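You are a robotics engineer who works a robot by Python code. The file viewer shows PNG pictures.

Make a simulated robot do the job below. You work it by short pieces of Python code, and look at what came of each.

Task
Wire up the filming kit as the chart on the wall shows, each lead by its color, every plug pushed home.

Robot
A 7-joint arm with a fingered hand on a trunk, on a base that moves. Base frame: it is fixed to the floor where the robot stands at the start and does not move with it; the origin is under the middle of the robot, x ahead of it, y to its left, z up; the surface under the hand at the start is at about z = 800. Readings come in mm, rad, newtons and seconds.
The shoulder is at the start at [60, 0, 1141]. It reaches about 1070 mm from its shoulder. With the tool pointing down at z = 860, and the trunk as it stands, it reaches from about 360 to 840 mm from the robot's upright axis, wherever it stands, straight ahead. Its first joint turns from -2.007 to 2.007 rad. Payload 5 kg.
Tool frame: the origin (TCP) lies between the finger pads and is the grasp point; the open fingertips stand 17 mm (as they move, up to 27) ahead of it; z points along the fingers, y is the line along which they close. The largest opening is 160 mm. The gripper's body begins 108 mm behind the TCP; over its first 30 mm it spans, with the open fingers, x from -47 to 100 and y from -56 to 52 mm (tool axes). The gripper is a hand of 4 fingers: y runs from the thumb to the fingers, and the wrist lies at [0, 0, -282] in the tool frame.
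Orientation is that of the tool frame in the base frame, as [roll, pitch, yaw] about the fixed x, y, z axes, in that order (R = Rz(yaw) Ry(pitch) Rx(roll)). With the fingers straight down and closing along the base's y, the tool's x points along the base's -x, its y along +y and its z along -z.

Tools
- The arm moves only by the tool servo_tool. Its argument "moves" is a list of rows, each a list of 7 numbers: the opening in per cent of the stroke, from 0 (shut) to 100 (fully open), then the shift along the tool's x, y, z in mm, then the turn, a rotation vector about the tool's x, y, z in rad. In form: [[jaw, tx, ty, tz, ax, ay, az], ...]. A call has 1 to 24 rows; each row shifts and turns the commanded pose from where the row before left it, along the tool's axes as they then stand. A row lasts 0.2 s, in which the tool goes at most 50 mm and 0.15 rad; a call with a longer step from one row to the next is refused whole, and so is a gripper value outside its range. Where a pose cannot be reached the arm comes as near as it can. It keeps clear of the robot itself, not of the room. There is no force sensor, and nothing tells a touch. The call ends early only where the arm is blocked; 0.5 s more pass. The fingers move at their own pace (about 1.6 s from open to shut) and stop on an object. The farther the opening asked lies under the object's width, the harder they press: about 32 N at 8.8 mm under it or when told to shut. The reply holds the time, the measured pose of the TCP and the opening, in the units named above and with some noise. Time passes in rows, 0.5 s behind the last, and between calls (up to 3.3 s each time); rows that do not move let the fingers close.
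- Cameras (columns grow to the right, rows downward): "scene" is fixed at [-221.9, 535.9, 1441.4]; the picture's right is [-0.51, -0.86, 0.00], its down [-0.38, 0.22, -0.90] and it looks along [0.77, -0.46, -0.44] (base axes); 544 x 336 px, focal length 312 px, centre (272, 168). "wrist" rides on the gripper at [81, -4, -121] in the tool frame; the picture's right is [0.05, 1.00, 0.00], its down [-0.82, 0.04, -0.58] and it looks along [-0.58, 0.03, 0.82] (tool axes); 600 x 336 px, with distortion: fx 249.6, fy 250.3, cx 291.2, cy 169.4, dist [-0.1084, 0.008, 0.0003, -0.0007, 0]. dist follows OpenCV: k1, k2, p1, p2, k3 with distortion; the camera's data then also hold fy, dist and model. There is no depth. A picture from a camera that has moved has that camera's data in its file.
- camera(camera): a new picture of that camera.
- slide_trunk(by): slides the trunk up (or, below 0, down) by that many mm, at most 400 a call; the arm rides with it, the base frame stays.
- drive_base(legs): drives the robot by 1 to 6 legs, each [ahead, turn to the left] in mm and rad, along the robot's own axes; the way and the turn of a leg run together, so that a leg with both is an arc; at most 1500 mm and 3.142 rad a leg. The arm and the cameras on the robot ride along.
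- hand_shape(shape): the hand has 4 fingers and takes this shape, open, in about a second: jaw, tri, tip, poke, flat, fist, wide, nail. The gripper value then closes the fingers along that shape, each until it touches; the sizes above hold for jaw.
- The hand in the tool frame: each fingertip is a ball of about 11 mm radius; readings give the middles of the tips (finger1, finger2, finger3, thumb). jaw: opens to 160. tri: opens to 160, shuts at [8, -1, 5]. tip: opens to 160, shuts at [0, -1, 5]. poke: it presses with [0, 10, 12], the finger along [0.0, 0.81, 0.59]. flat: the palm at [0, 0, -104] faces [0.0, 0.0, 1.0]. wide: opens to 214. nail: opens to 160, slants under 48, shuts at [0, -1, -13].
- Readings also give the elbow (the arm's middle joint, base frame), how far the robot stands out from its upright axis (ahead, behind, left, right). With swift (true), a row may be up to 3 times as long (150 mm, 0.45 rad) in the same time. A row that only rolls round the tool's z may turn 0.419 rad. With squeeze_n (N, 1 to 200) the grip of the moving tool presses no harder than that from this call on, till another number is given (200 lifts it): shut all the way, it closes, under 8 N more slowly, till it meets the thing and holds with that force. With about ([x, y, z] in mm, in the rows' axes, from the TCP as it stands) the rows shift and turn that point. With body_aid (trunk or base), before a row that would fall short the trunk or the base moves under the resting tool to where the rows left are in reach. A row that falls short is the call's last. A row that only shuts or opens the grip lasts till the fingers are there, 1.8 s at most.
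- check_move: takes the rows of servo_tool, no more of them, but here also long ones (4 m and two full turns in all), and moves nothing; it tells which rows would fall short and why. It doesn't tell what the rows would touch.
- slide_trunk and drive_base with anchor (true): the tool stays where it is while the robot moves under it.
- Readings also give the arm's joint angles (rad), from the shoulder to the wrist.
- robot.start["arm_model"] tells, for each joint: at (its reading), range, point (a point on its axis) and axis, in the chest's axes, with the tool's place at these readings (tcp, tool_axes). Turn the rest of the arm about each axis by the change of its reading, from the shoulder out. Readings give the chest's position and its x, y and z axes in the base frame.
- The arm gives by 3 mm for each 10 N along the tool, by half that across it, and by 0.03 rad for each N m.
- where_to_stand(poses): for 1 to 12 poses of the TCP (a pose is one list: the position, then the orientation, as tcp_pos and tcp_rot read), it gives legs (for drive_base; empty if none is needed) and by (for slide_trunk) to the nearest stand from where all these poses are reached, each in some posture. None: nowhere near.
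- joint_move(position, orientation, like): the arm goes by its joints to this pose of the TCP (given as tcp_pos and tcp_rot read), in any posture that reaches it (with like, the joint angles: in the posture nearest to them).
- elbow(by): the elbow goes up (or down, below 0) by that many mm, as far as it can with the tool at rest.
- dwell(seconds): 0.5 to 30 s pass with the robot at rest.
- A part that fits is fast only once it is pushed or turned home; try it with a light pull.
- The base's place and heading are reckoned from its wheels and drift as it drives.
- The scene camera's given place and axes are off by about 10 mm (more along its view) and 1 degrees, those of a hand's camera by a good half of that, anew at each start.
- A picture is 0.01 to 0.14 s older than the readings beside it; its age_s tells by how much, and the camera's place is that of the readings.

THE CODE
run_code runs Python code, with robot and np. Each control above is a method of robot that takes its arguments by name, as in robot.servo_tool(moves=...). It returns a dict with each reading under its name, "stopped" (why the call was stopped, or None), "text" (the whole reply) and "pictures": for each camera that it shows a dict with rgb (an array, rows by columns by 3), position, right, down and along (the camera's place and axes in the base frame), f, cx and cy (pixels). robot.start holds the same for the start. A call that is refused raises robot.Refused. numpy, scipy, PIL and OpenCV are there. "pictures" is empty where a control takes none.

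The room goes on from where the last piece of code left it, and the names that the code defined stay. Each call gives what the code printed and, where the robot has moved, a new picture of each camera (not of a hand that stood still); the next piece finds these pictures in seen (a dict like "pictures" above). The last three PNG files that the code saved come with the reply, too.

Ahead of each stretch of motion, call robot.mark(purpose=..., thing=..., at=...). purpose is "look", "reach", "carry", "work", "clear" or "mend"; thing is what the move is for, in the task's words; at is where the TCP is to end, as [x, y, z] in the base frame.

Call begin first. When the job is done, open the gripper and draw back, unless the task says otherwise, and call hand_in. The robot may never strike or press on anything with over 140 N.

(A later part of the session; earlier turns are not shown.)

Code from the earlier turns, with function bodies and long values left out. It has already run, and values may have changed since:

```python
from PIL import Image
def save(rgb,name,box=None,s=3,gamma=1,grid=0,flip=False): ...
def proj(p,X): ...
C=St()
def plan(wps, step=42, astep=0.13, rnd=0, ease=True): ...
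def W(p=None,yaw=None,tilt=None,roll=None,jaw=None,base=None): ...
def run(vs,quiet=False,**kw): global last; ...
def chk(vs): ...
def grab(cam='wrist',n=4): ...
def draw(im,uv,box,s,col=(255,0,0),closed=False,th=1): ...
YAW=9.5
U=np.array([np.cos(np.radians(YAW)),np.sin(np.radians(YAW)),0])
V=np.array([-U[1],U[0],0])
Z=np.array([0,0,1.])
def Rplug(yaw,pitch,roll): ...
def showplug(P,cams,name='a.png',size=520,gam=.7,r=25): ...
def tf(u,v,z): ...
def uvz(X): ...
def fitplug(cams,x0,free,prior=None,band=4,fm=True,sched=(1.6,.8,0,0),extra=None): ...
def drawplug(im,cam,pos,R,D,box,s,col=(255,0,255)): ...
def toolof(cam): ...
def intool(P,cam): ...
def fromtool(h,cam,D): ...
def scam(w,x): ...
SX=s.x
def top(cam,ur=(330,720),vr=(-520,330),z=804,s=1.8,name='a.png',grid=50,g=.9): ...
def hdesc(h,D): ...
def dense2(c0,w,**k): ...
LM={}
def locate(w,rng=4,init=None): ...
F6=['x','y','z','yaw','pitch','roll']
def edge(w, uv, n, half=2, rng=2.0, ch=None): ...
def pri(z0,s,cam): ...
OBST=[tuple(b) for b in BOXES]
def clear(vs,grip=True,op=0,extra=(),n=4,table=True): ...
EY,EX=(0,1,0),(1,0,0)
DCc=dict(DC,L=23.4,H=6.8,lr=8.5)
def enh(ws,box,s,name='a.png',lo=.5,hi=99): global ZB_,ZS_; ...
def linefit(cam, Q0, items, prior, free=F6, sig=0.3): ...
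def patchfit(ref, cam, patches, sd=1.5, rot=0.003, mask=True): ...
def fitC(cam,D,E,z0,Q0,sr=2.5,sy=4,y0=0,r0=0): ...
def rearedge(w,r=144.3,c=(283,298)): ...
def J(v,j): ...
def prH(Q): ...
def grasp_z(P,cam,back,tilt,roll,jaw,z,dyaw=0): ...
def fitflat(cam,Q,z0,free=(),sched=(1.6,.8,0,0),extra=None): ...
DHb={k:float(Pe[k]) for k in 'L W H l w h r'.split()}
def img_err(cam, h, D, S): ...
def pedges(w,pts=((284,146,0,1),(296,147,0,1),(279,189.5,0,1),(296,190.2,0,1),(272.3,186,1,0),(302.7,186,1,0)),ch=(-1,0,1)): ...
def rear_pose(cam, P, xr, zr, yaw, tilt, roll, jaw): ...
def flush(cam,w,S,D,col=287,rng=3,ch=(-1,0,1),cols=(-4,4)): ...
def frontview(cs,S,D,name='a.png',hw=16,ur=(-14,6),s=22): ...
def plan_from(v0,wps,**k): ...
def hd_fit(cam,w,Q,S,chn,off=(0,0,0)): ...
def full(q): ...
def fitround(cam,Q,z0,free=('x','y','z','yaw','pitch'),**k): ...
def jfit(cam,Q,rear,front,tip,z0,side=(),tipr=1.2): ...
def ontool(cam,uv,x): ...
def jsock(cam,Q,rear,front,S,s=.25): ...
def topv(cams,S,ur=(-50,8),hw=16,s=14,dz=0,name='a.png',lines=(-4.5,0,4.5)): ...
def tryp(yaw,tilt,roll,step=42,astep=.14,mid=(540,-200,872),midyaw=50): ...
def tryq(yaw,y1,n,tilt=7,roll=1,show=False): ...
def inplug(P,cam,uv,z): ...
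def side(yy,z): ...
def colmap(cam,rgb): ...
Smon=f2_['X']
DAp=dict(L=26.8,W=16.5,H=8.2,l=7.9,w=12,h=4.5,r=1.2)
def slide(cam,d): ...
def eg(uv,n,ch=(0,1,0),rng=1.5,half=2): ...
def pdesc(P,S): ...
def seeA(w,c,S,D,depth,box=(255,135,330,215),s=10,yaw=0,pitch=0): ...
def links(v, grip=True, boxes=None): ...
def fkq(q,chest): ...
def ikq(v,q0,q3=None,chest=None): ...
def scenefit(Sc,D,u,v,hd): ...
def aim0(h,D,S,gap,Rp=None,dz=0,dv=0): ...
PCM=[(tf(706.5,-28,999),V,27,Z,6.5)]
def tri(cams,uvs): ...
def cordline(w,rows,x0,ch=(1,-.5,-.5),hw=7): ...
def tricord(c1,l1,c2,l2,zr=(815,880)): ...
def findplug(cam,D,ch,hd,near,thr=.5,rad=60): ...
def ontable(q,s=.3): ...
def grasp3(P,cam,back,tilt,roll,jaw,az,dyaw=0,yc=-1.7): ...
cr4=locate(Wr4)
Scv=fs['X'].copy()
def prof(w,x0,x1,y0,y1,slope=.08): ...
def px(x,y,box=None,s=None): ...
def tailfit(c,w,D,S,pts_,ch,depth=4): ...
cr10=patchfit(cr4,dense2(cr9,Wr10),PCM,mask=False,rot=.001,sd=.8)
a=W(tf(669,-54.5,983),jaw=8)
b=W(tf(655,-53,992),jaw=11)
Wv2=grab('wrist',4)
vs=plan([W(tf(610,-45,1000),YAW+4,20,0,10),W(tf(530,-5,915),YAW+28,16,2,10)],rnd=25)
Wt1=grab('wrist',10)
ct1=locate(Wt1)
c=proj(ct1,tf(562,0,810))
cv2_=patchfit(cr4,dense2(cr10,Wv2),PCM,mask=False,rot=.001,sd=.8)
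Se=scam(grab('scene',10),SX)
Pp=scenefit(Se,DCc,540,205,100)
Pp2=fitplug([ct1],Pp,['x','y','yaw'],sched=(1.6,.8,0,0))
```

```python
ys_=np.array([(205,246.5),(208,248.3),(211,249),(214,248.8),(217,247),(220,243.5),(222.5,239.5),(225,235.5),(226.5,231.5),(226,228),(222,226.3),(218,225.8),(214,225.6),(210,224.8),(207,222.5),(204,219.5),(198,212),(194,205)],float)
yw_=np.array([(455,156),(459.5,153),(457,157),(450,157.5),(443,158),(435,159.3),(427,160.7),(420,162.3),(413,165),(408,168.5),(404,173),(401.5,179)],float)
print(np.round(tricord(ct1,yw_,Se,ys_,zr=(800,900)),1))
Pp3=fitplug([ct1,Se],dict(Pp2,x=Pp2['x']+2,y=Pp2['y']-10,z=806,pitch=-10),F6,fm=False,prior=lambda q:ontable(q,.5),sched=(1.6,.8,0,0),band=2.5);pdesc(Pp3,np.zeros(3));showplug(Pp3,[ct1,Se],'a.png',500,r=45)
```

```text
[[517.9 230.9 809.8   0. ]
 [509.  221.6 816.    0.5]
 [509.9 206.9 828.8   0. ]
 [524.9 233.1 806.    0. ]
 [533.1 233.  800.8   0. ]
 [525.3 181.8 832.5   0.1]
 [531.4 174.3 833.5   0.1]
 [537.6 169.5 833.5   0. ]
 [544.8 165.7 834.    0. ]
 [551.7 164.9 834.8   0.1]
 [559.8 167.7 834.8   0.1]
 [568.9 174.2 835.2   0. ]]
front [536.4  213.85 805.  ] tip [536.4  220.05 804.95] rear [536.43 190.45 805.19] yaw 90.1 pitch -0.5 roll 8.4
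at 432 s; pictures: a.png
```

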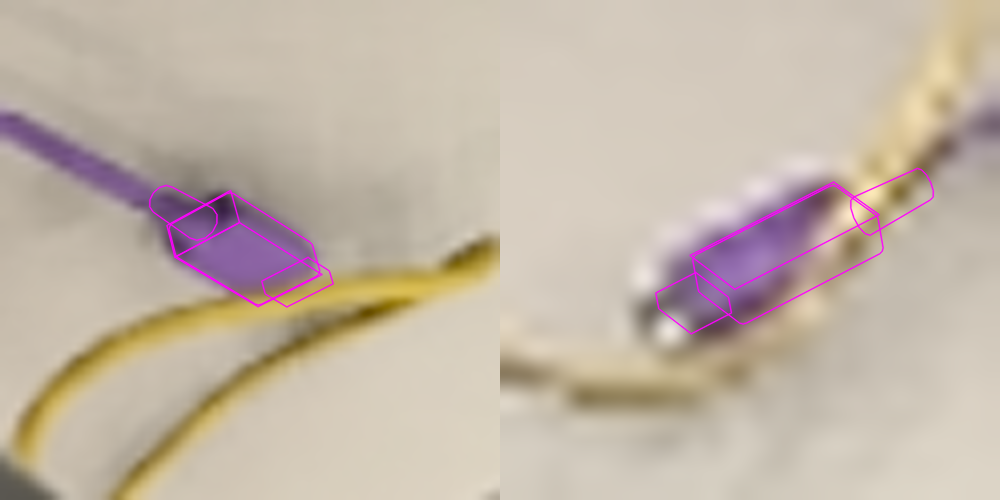

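```python
hv=W(tf(541,150,816),YAW+95,24,4,10)
vs=plan([W(tf(520,85,885),YAW+72,21,3,10),W(tf(540,128,840),YAW+93,24,4,10),hv],rnd=25);clear(vs,grip=False,op=1);assert 'every row' in chk(vs)['text']
r=run(vs);print(r['joint angles'],r['fingertips'])
Wp1=grab('wrist',6);cp1=locate(Wp1);print(cp1['n'],uvz(toolof(cp1)[0]))
Pp=fitplug([cp1],Pp3,F6,prior=lambda q:ontable(q,.2),sched=(1.6,.8,0,0));pdesc(Pp,np.zeros(3));print(Pp['sd']);showplug(Pp,[cp1,ct1],'a.png',600,r=30)
```

```text
clearance: [(12.7, 'th', 'box9', 'row', 10.0), (13.2, 'f1', 'box9', 'row', 10.0), (15.1, 'f2', 'box9', 'row', 10.0), (16.8, 'thk2', 'box20', 'row', 10.0)]
every row is in reach
fingertips at the last pose, as now bent (base frame): [[397.0, 174.0, 827.0], [494.0, 229.0, 829.0], [390.0, 232.0, 845.0], [532.0, 238.0, 828.0]]
t 434.6 tcp [508.6, 236.1, 815.0] err [-0.22 -1.13 -1.  ] roterr(mrad) [-5. -2.  3.] w 15.6 stop None
[0.665, 1.417, 1.302, 1.908, -1.478, 1.155, -2.635] [[29.3, 124.5, -14.9], [-0.7, 17.4, -11.9], [-29.4, 124.4, -15.2], [-0.5, -20.6, -14.8]]
0 [540.26 148.5  815.64]
front [538.07 213.33 803.82] tip [538.31 219.51 803.33] rear [537.19 190.02 805.68] yaw 87.8 pitch -4.6 roll -1.5
{'x': 0.16, 'y': 0.5, 'z': 0.21, 'yaw': 0.32, 'pitch': 0.46, 'roll': 0.83}
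at 435 s; pictures: scene, wrist, a.png
```

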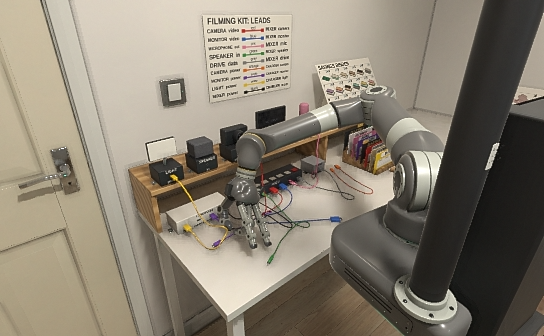

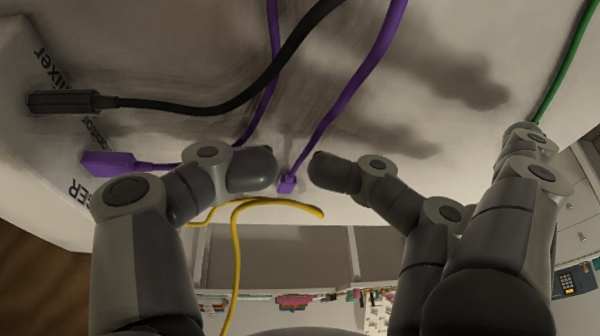

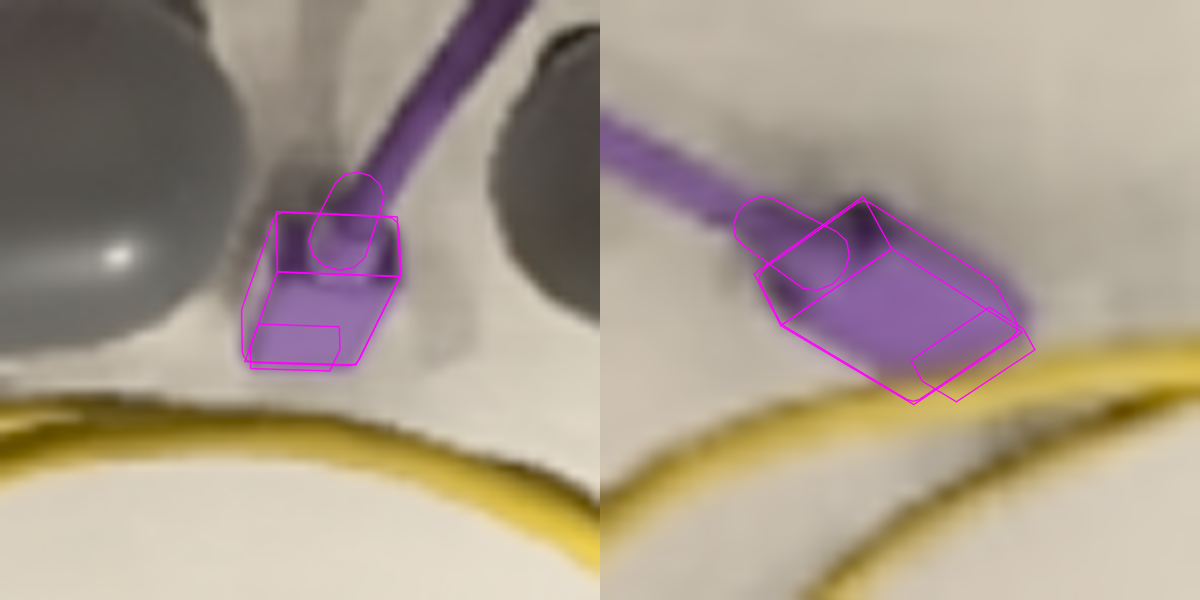

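```python
wg=grasp3(Pp,cp1,4.0,21,3.5,9,1.2);print(uvz(wg[:3]),wg[3]-YAW)
mid=W(wg[:3]-V*22+Z*3-U*1,yaw=wg[3]+2,tilt=22,base=wg);assert 'every row' in chk([mid,wg])['text']
r=run([mid,W(wg[:3]-V*6+Z*1,base=wg),wg]);print(r['fingertips'])
Wp2_=grab('wrist',5);cp2=dense2(cp1,Wp2_);print(cp2['q'],cp2['dev'],uvz(toolof(cp2)[0]),uvz(np.array(r['tcp_pos'])))
def tipinfo(h,D):
    q=h[1].T@(np.array([-.5,-1.7,1.5])-h[0]);print('nail tip: from rear %.1f, under top %.1f, off-centre %.1f'%(q[0]+D['L'],D['H']/2-q[2],q[1]))
Pp2=fitplug([cp2],Pp,F6,prior=lambda q:ontable(q,.1),sched=(1.6,.8,0,0));pdesc(Pp2,np.zeros(3));h_=intool(Pp2,cp2);hdesc(h_,DCc);tipinfo(h_,DCc);showplug(Pp2,[cp2],'a.png',700,r=28)
```

```text
[536.14 194.53 806.8 ] 87.83607721772636
every row is in reach
fingertips at the last pose, as now bent (base frame): [[378.0, 232.0, 818.0], [480.0, 274.0, 820.0], [373.0, 288.0, 840.0], [519.0, 279.0, 819.0]]
t 435.7 tcp [497.1, 280.9, 806.9] err [0.42 0.55 0.1 ] roterr(mrad) [-2. -0. -2.] w 15.0 stop None
[[29.3, 124.5, -14.9], [-0.7, 17.4, -11.9], [-29.4, 124.4, -15.2], [-0.5, -20.5, -13.5]]
2.0547823905944824 [ 1.01 -0.03 -0.19] [536.25 193.09 806.32] [536.64 195.   806.9 ]
front [539.34 208.76 807.66] tip [540.14 214.82 808.67] rear [536.31 185.87 803.83] yaw 82.5 pitch 9.4 roll -2.4
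front [-15.26  -2.42   4.25] tip [-21.33  -2.93   5.44] rel yaw -4.8 pitch -11.1 roll -7.5
nail tip: from rear 8.4, under top 3.6, off-centre -0.5
at 436 s; pictures: scene, wrist, a.png
```

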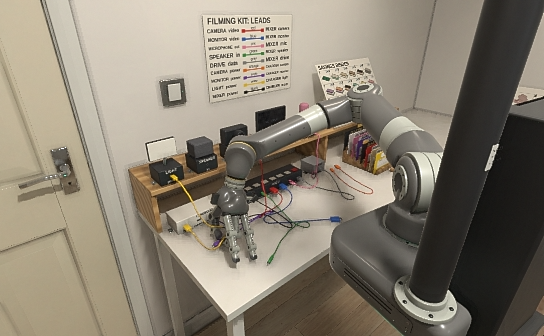

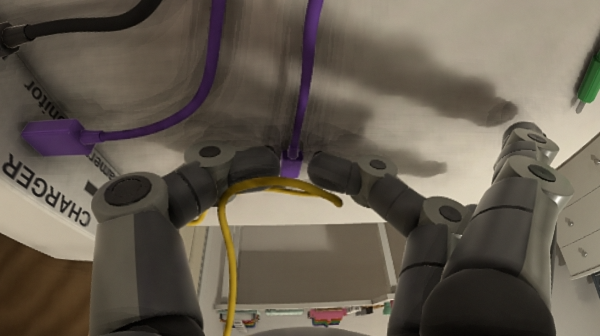

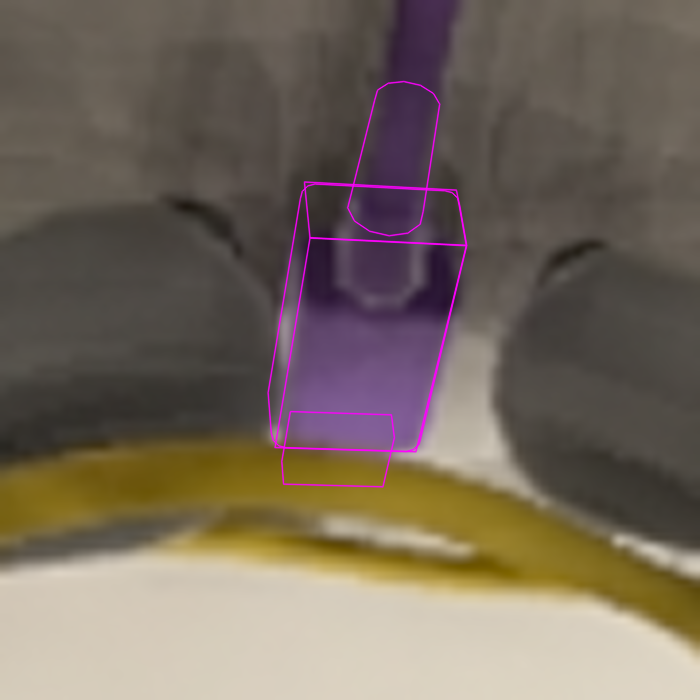

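```python
cp2=locate(Wp2_);print(uvz(toolof(cp2)[0]))
box=(266,138,318,190);enh([Wp2_],box,14);im=np.array(Image.open('a.png'));im2=im.copy();drawplug(im2,cp2,Pp['pos'],Pp['R'],Pp,box,14);Image.fromarray(np.hstack([im,im2])).save('a.png')
h_=intool(Pp,cp2);hdesc(h_,DCc);tipinfo(h_,DCc)
```

```text
[536.19 194.69 807.14]
front [-16.32  -1.36   9.68] tip [-21.93  -1.38  12.34] rel yaw -0.2 pitch -25.4 roll -5.1
nail tip: from rear 5.6, under top 2.8, off-centre -0.5
at 436 s; pictures: a.png
```

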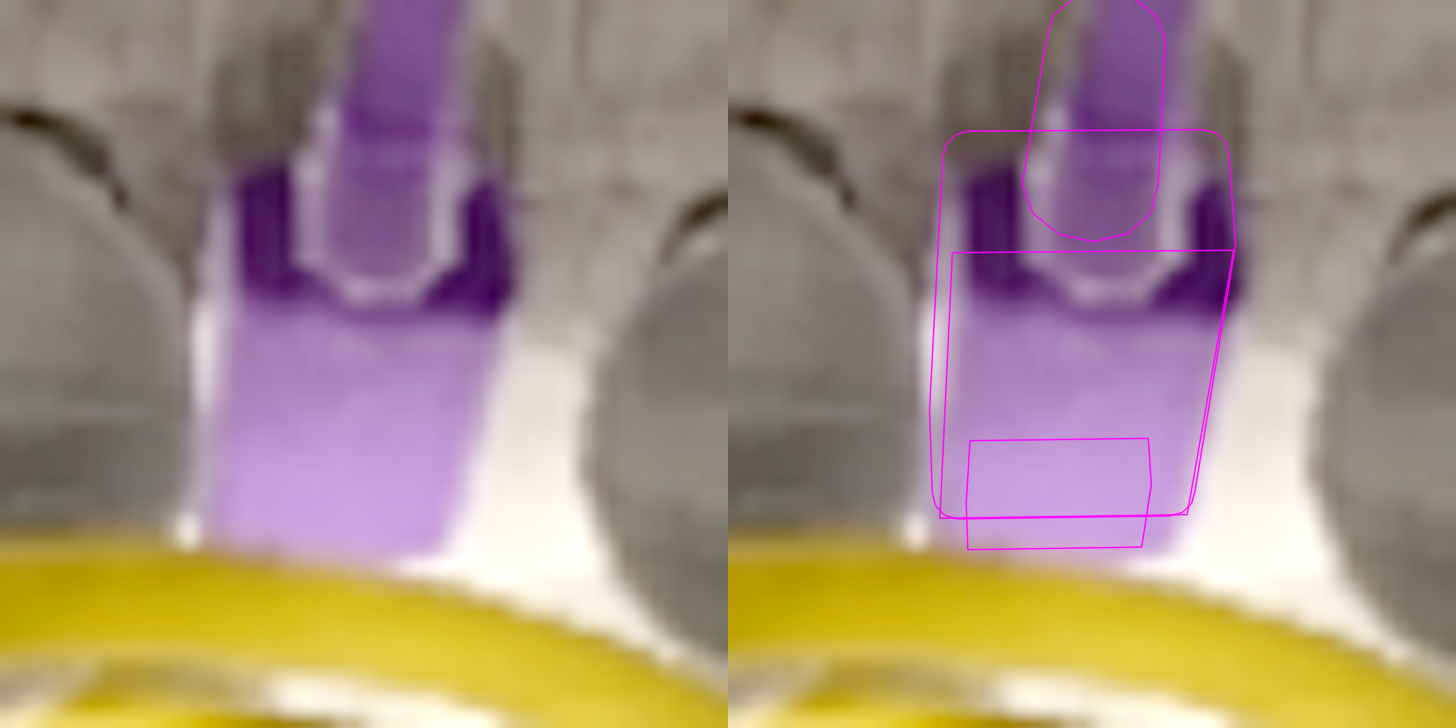

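```python
def ovl(c,w,box=(0,0,230,260),s=4):
    im=save(w['rgb'],None,box,s,.55);R=Rplug(YAW,0,0)
    drawplug(im,c,Smon,R,DAp,box,s)
    for a,b in(((655.7,80,800.2),(655.7,276,800.2)),((655.7,80,848.5),(655.7,276,848.5)),((655.7,276,800.2),(655.7,276,848.5))): draw(im,proj(c,np.linspace(tf(*a),tf(*b),40)),box,s,(0,255,255))
    draw(im,proj(c,np.linspace(tf(300,322,800.2),tf(700,322,800.2),60)),box,s,(0,255,0))
    return im
Image.fromarray(np.hstack([ovl(cp1,Wp1,(0,60,230,270),3.4),ovl(cp2,Wp2_,(0,60,230,270),3.4)])).save('a.png')
for c,w in((cp1,Wp1),(cp2,Wp2_)):
    for u in(490,510,570):
        uv=proj(c,tf(u,322,800.2));print(u,np.round(uv,1),np.round(edge(w,uv,(0,1),3,4)-uv,2))
```

```text
490 [311.6 226.9] [ 0.   -1.95]
510 [295.7 226.7] [ 0.  -2.1]
570 [246.4 225.6] [ 0.  -2.1]
490 [334.  225.3] [ 0.  -1.7]
510 [314.9 225.8] [ 0.  -2.1]
570 [256.8 226.8] [ 0.   -1.95]
at 436 s; pictures: a.png
```

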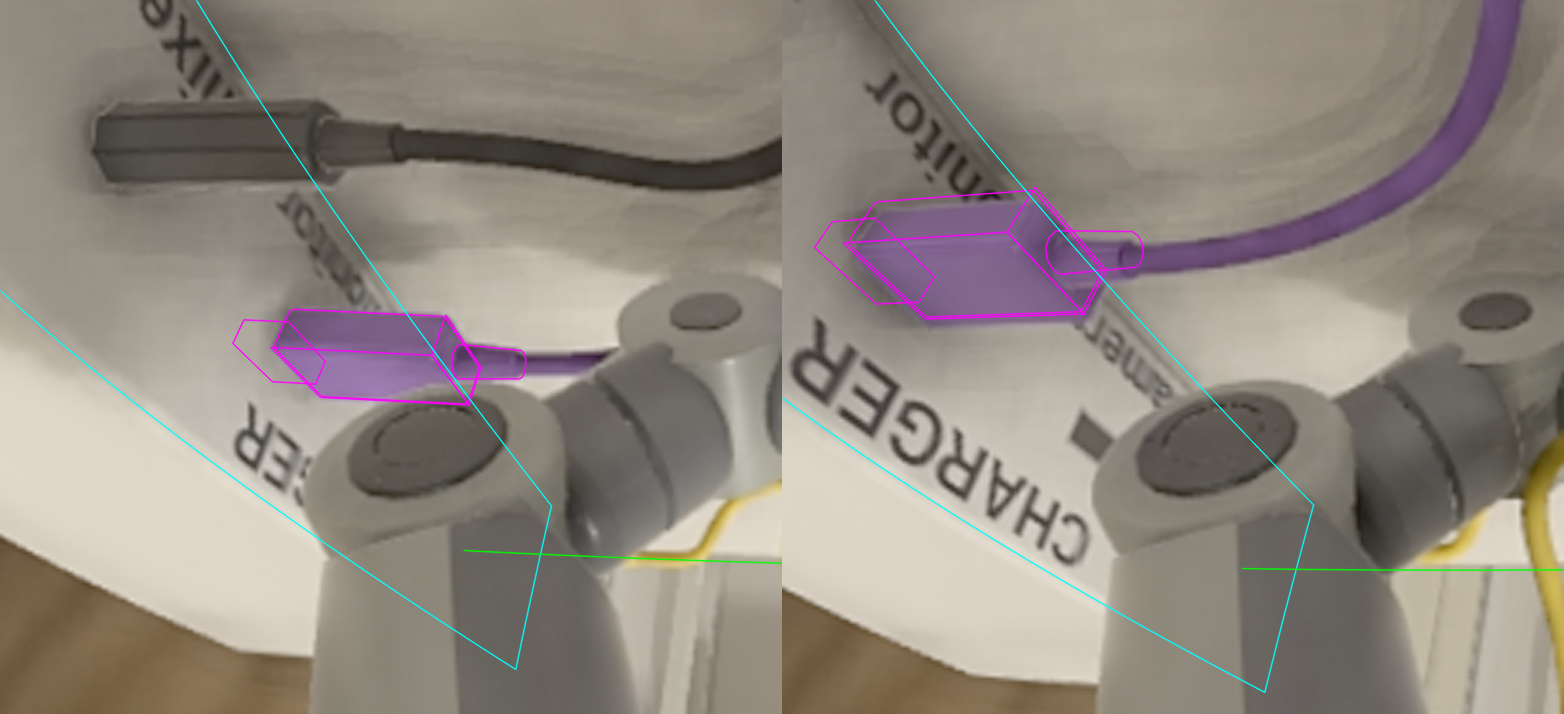

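```python
cp2c=dict(cp2);cp2c['position']=cp2['position']-V*.6-Z*.6
def edgefit(c,w,D,Q0,E,prior,ch=None):
    L_,W_,H_,l_=D['L'],D['W'],D['H'],D['l'];e=.35;it=[]
    T=dict(rb=((-L_+e,0,-H_/2+e),EY),rt=((-L_+e,0,H_/2-e),EY),ft=((-e,0,H_/2-e),EY),tip=((l_,0,D['h']/2),EY),l=((-3,-W_/2+.15,H_/2-.6),EX),r=((-3,W_/2-.15,H_/2-.6),EX),nl=((l_*.7,-D['w']/2,D['h']/2-.3),EX),nr=((l_*.7,D['w']/2,D['h']/2-.3),EX),relief=((-L_,0,0),(0,0,1)))
    for k,ps in E.items():
        for uv in ps: it.append((T[k][0],T[k][1],np.array(uv,float)))
    P=linefit(c,Q0,it,prior);h=intool(P,c);hdesc(h,D);tipinfo(h,D);print(P['res'],P['sd']);return P,h
E=dict(rb=[px(265,170),px(485,180)],rt=[px(265,303),px(480,318)],ft=[px(420,560)],l=[px(228,310),px(205,520)],r=[px(510,310),px(452,535)])
Pp2,h_=edgefit(cp2c,Wp2_,DCc,Pp,E,lambda q:ontable(q,.2));pdesc(Pp2,np.zeros(3))
```

```text
front [-18.67  -1.58  10.03] tip [-24.22  -1.81  12.79] rel yaw -2.4 pitch -26.4 roll -3.2
nail tip: from rear 3.3, under top 3.9, off-centre -0.9
[ 1.1  1.5 -0.6 -1.6 -0.6  0.8  1.  -0.9 -1.  -0.   0.3] {'x': 0.17, 'y': 0.57, 'z': 0.23, 'yaw': 0.56, 'pitch': 0.77, 'roll': 1.21}
front [538.42 215.04 803.71] tip [538.85 221.19 803.1 ] rear [536.78 191.81 806.03] yaw 86.0 pitch -5.7 roll 1.3
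at 436 s; pictures: none, as the robot has not moved
```

```python
a=W(C.p+V*1.2+U*.3+Z*.2,yaw=C.yaw-1.5,jaw=7);b=W(base=a,jaw=0)
r=run([a,b,b],squeeze_n=16);print(r['gripper_width'],r['fingertips'])
Wp3=grab('wrist',4);cp3=locate(Wp3);print(uvz(toolof(cp3)[0]))
enh([Wp2_,Wp3],box,14)
```

```text
t 437.5 tcp [495.7, 282.6, 809.6] err [-1.08  1.01  2.6 ] roterr(mrad) [-4.  5. -0.] w 2.2 stop None
2.2 [[30.3, 109.7, -3.7], [-0.1, 14.3, -10.4], [-30.4, 102.9, 1.4], [-0.8, -16.2, -13.1]]
[534.9  196.21 809.48]
at 437 s; pictures: scene, wrist, a.png
```

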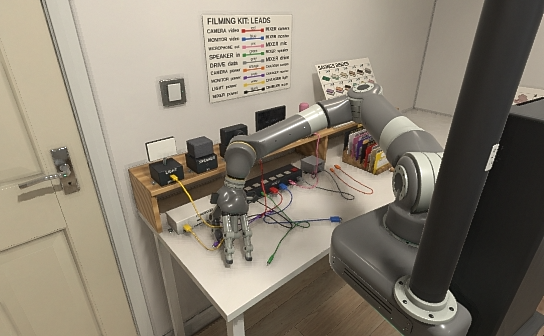

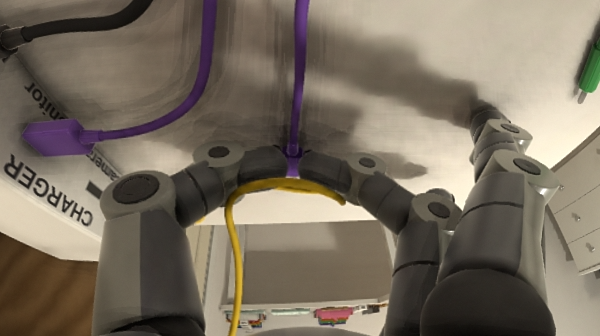

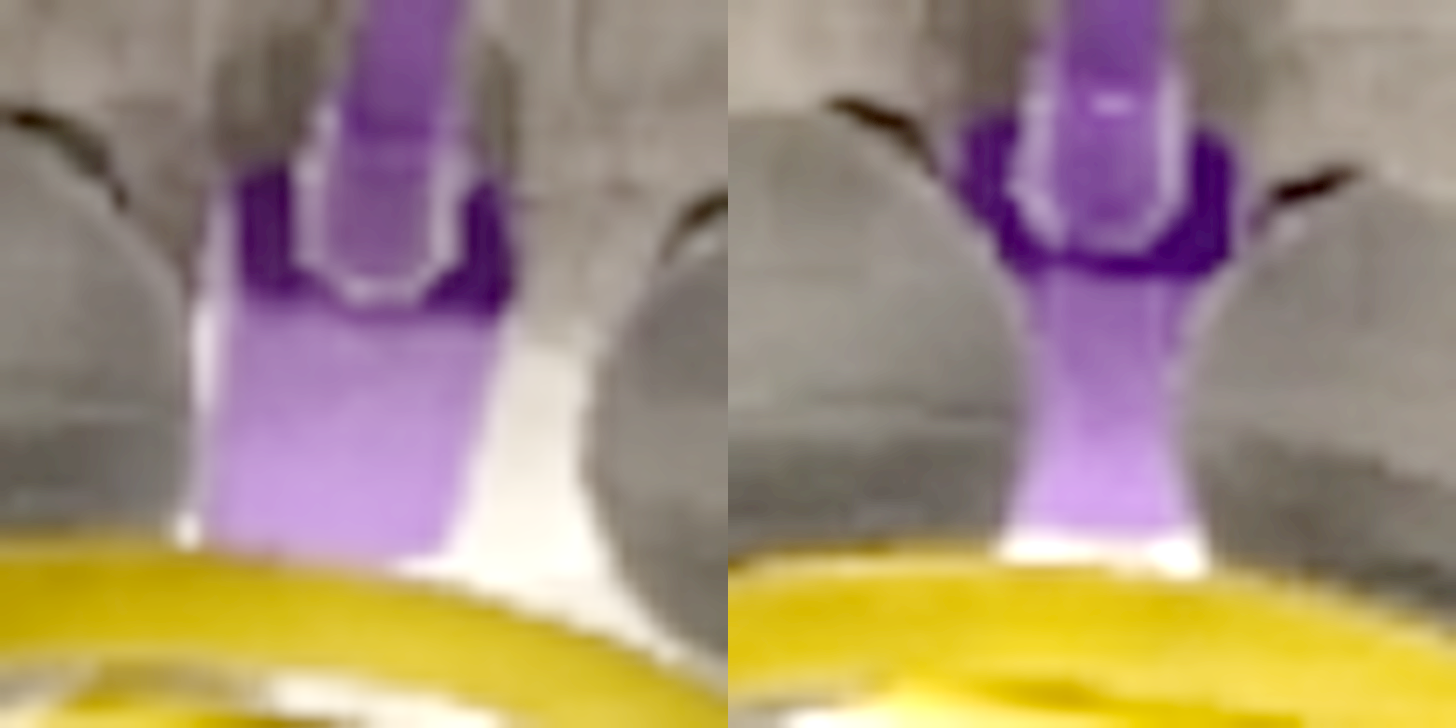

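```python
Smp=LM['monpow']['X'].copy()
robot.mark(purpose='carry',thing='purple plug to MONITOR power',at=list(tf(665,-178,990).round()))
wps=[W(tf(535,186,816)),W(tf(532,160,823)),W(tf(526,125,829),yaw=YAW+84),W(tf(495,115,890),yaw=YAW+72),W(tf(480,70,985),yaw=YAW+48),W(tf(520,-40,1005),YAW+18,24,4)]
vs=[wps[0]]+plan_from(wps[0],wps[1:],rnd=30,step=32,astep=.11);print(len(vs));clear(vs,grip=True,op=-2,table=False);assert 'every row' in chk(vs)['text']
r=run(vs);print(r['gripper_width'],r['fingertips'])
Wp4=grab('wrist',4);cp4=locate(Wp4);enh([Wp3,Wp4],box,14)
Se=scam(grab('scene',3),SX);save(Se['rgb'],'b.png',(170,130,350,275),7,.7);
```

```text
15
clearance: [(20.8, 'thk2', 'box20', 'row', 0.0)]
every row is in reach
fingertips at the last pose, as now bent (base frame): [[443.0, 131.0, 1005.0], [510.0, 55.0, 1016.0], [497.0, 150.0, 1024.0], [523.0, 29.0, 1016.0]]
t 441.0 tcp [519.1, 46.0, 1006.6] err [-0.37 -0.37  1.6 ] roterr(mrad) [ 1.  3. -1.] w 2.1 stop None
2.1 [[29.7, 95.9, 4.8], [0.2, 12.0, -11.2], [-29.9, 94.1, 4.0], [-0.8, -16.2, -13.1]]
at 441 s; pictures: scene, wrist, a.png, b.png
```

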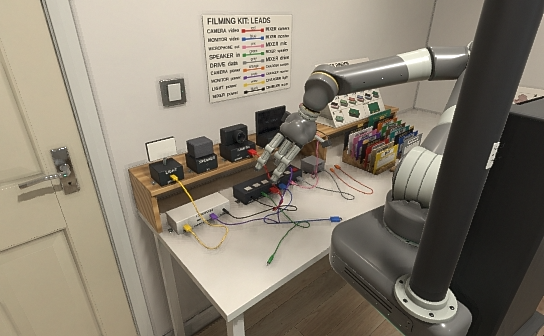

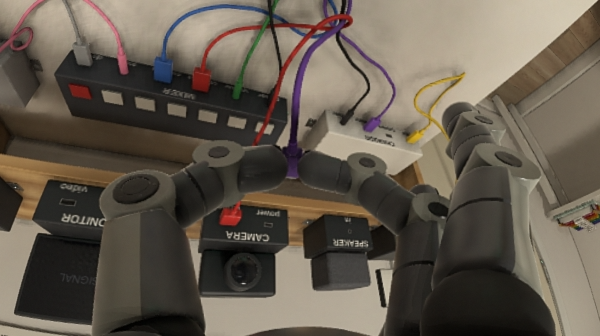

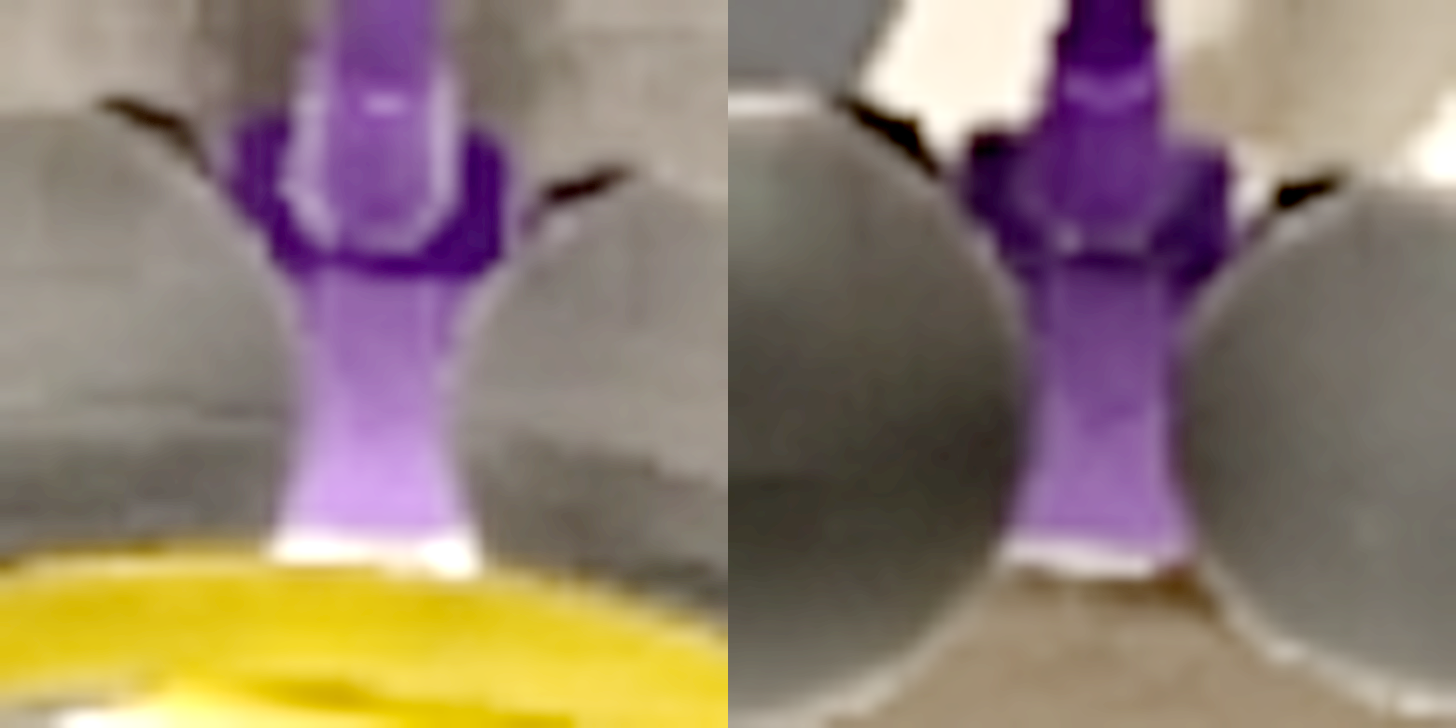

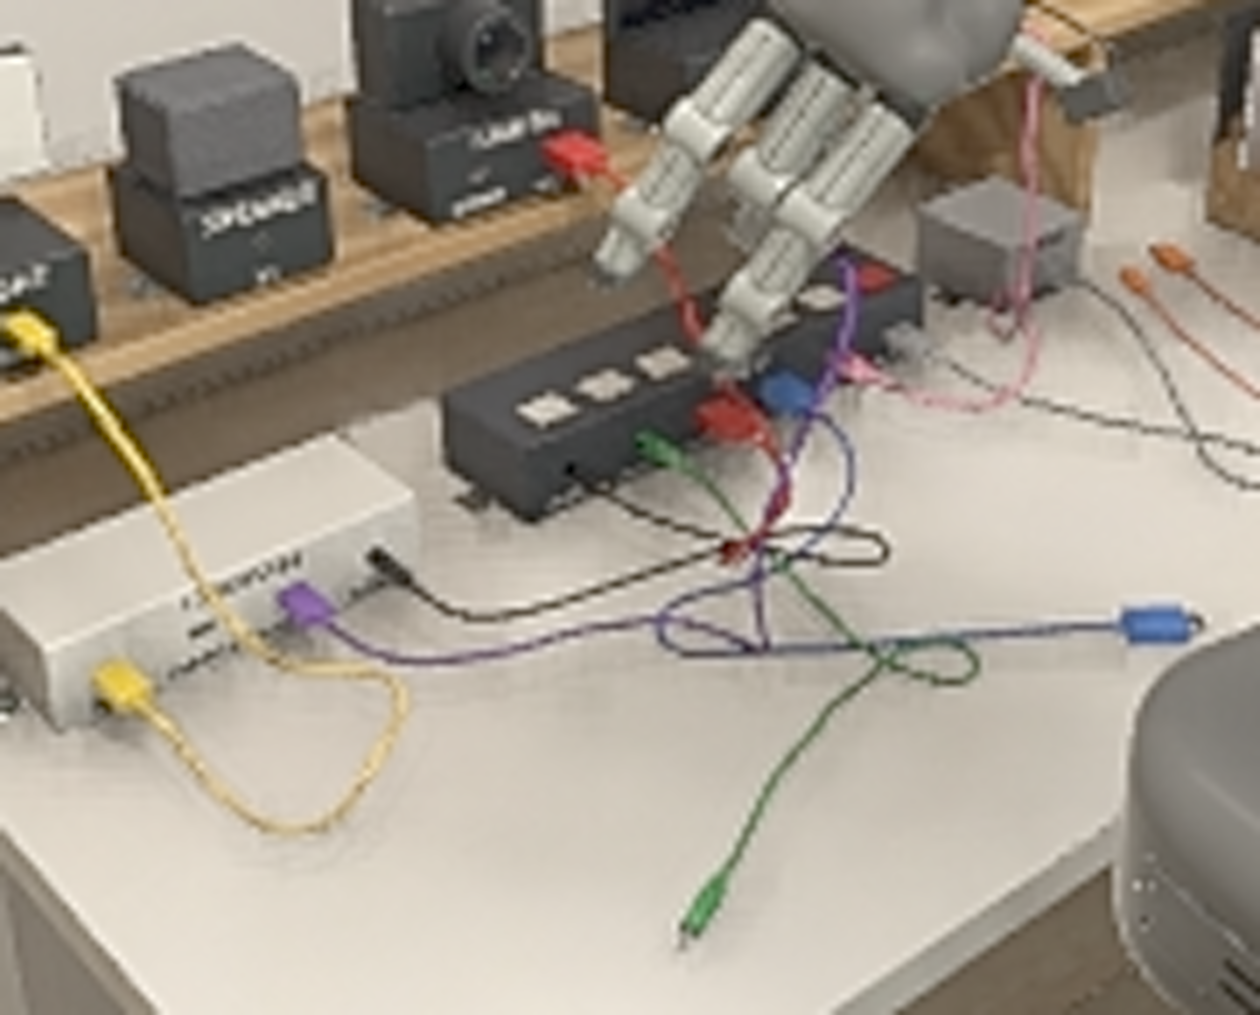

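```python
Wp4=grab('wrist',8);cp4=locate(Wp4);Se=scam(grab('scene',10),SX)
save(Wp4['rgb'],'a.png',(250,0,410,110),8,.6);save(Se['rgb'],'b.png',(250,170,310,235),16,.7);
```

```text
at 441 s; pictures: a.png, b.png
```

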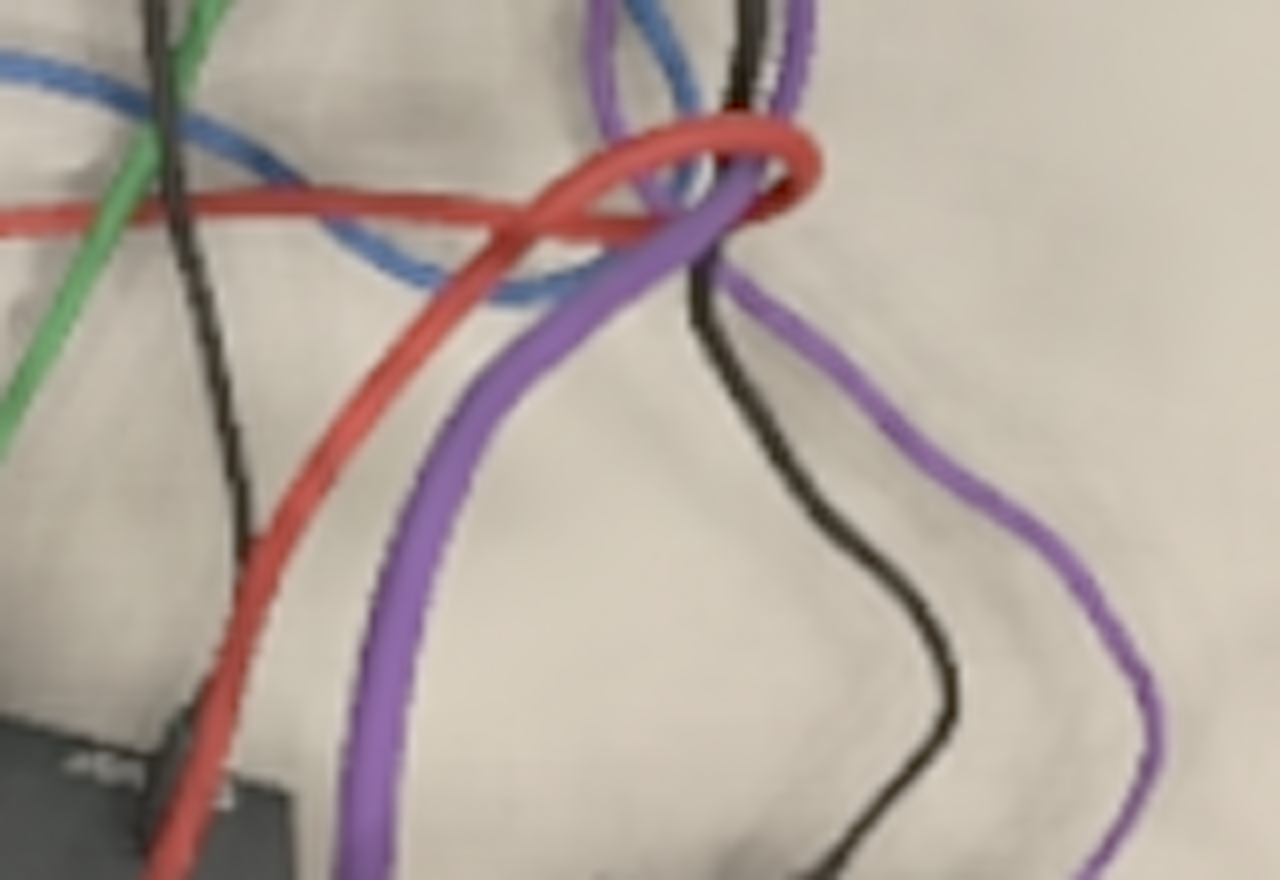

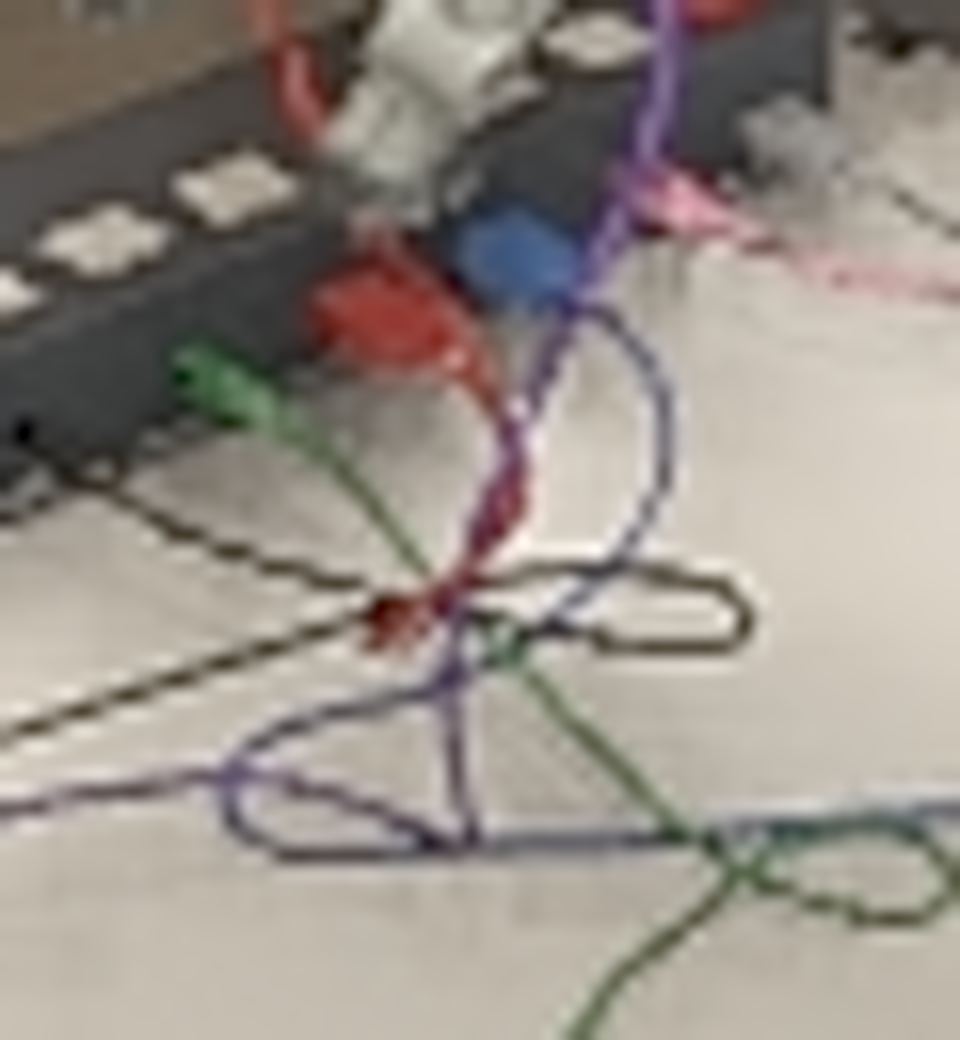

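```python
box=(266,138,318,190);enh([Wp4],box,16)
Q=fromtool((np.array([-18,-1.7,10.5]),np.diag([-1.,1,-1])@Rplug(0,-25,-2)),cp4,DCc)
Pq4=fitplug([cp4],Q,F6,prior=lambda q:pri(1.2,.1,cp4)(q),sched=(1.2,.6,0,0));hC=intool(Pq4,cp4);hdesc(hC,DCc);tipinfo(hC,DCc);print(Pq4['sd'])
im=np.array(Image.open('a.png'));im2=im.copy();drawplug(im2,cp4,Pq4['pos'],Pq4['R'],Pq4,box,16);Image.fromarray(np.hstack([im,im2])).save('a.png')
for ps,pit,ro in((8,0,0),(9,3,1),(10,3,1),(11,3,1),(10,0,0)):
    print(ps,pit,ro,[(d,links(aim0(hC,DCc,Smp,-d,Rplug(YAW+ps,pit,ro)))[0][0]) for d in(0,2,4,6)])
```

```text
front [-17.12  -0.83   9.32] tip [-22.83  -0.76  11.74] rel yaw 0.7 pitch -23.0 roll 0.5
nail tip: from rear 5.0, under top 2.7, off-centre -0.7
{'x': 0.22, 'y': 0.31, 'z': 0.12, 'yaw': 0.8, 'pitch': 0.27, 'roll': 0.95}
8 0 0 [(0, -2.2), (2, -4.2), (4, -6.2), (6, -8.2)]
9 3 1 [(0, -0.0), (2, -2.0), (4, -4.0), (6, -5.9)]
10 3 1 [(0, 1.6), (2, -0.3), (4, -2.3), (6, -4.3)]
11 3 1 [(0, 3.3), (2, 1.3), (4, -0.6), (6, -2.6)]
10 0 0 [(0, 1.1), (2, -0.9), (4, -2.8), (6, -4.8)]
at 441 s; pictures: a.png
```

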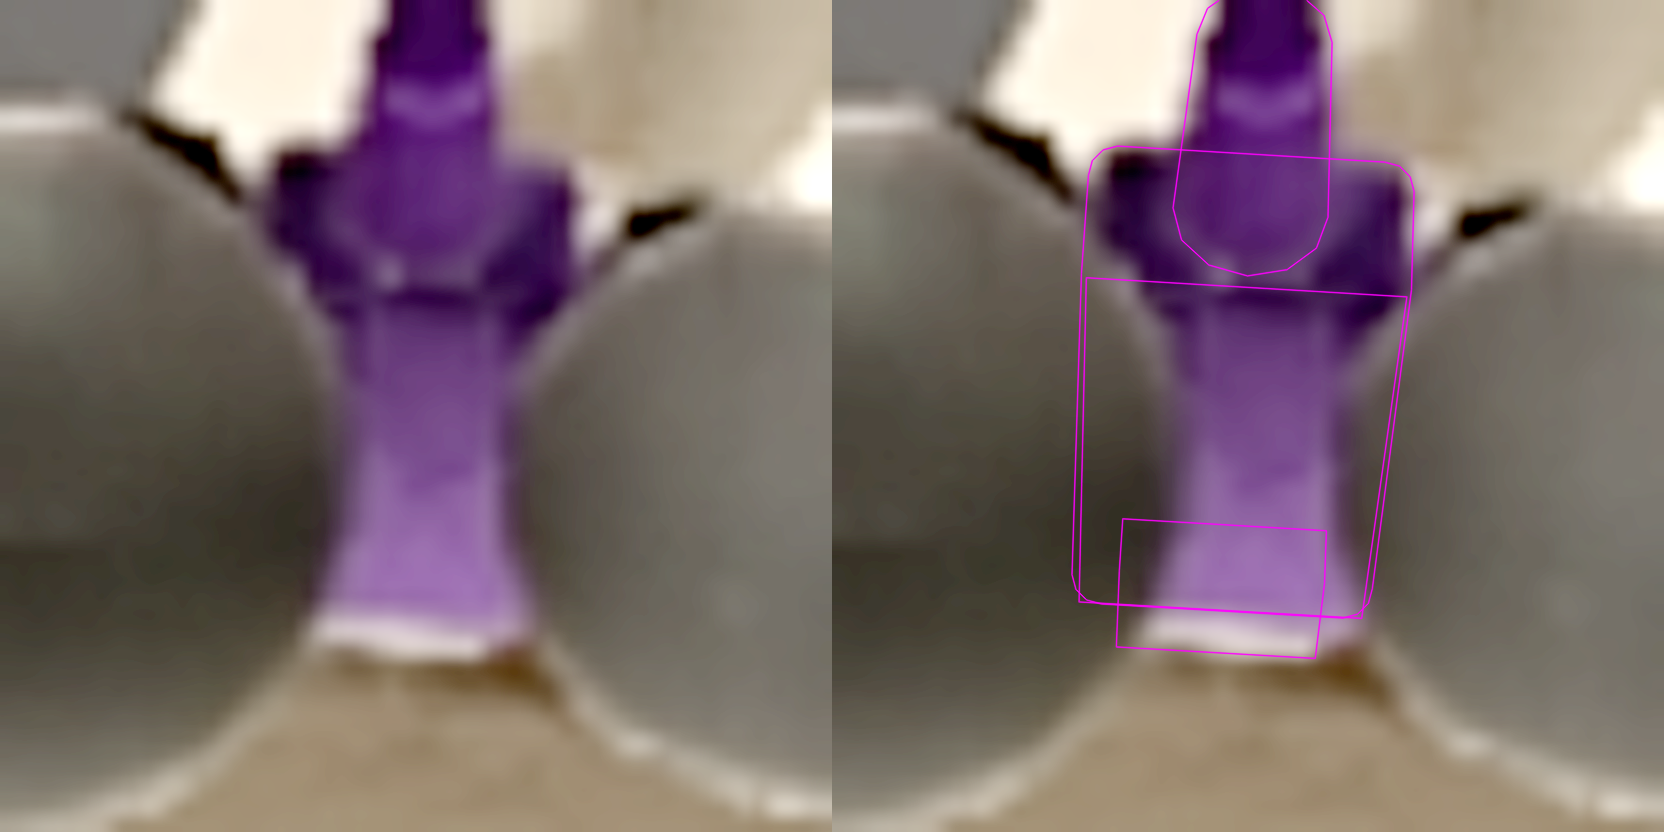

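```python
Pq4=fitplug([cp4],Pq4,F6,prior=lambda q:pri(2.5,.1,cp4)(q),sched=(.6,0,0));hC=intool(Pq4,cp4);hdesc(hC,DCc);tipinfo(hC,DCc)
pre=aim0(hC,DCc,Smp,16,Rplug(YAW+9,2,1),dz=2.5);print(uvz(pre[:3]),pre[3:6]-[YAW,0,0])
mid=W(tf(600,-160,996),YAW+10,25,1)
vs=plan([mid],step=24);r=run(vs);print(r['gripper_width'],r['fingertips'])
Wp5=grab('wrist',4);enh([Wp4,Wp5],box,14)
Se=scam(grab('scene',3),SX);save(Se['rgb'],'b.png',(190,130,350,250),8,.7);
```

```text
front [-18.21  -0.54  10.8 ] tip [-23.94  -0.43  13.16] rel yaw 1.2 pitch -22.3 roll 1.8
nail tip: from rear 3.5, under top 1.5, off-centre -0.7
[ 663.58 -180.3   987.41] [ 7.91 24.31 -0.33]
t 443.1 tcp [617.8, -60.4, 995.5] err [-0.38 -1.62 -0.5 ] roterr(mrad) [-4.  0. -5.] w 2.1 stop None
2.1 [[29.7, 95.9, 4.8], [0.0, 12.4, -10.6], [-29.9, 94.1, 4.0], [-0.8, -16.2, -13.1]]
at 443 s; pictures: scene, wrist, a.png, b.png
```

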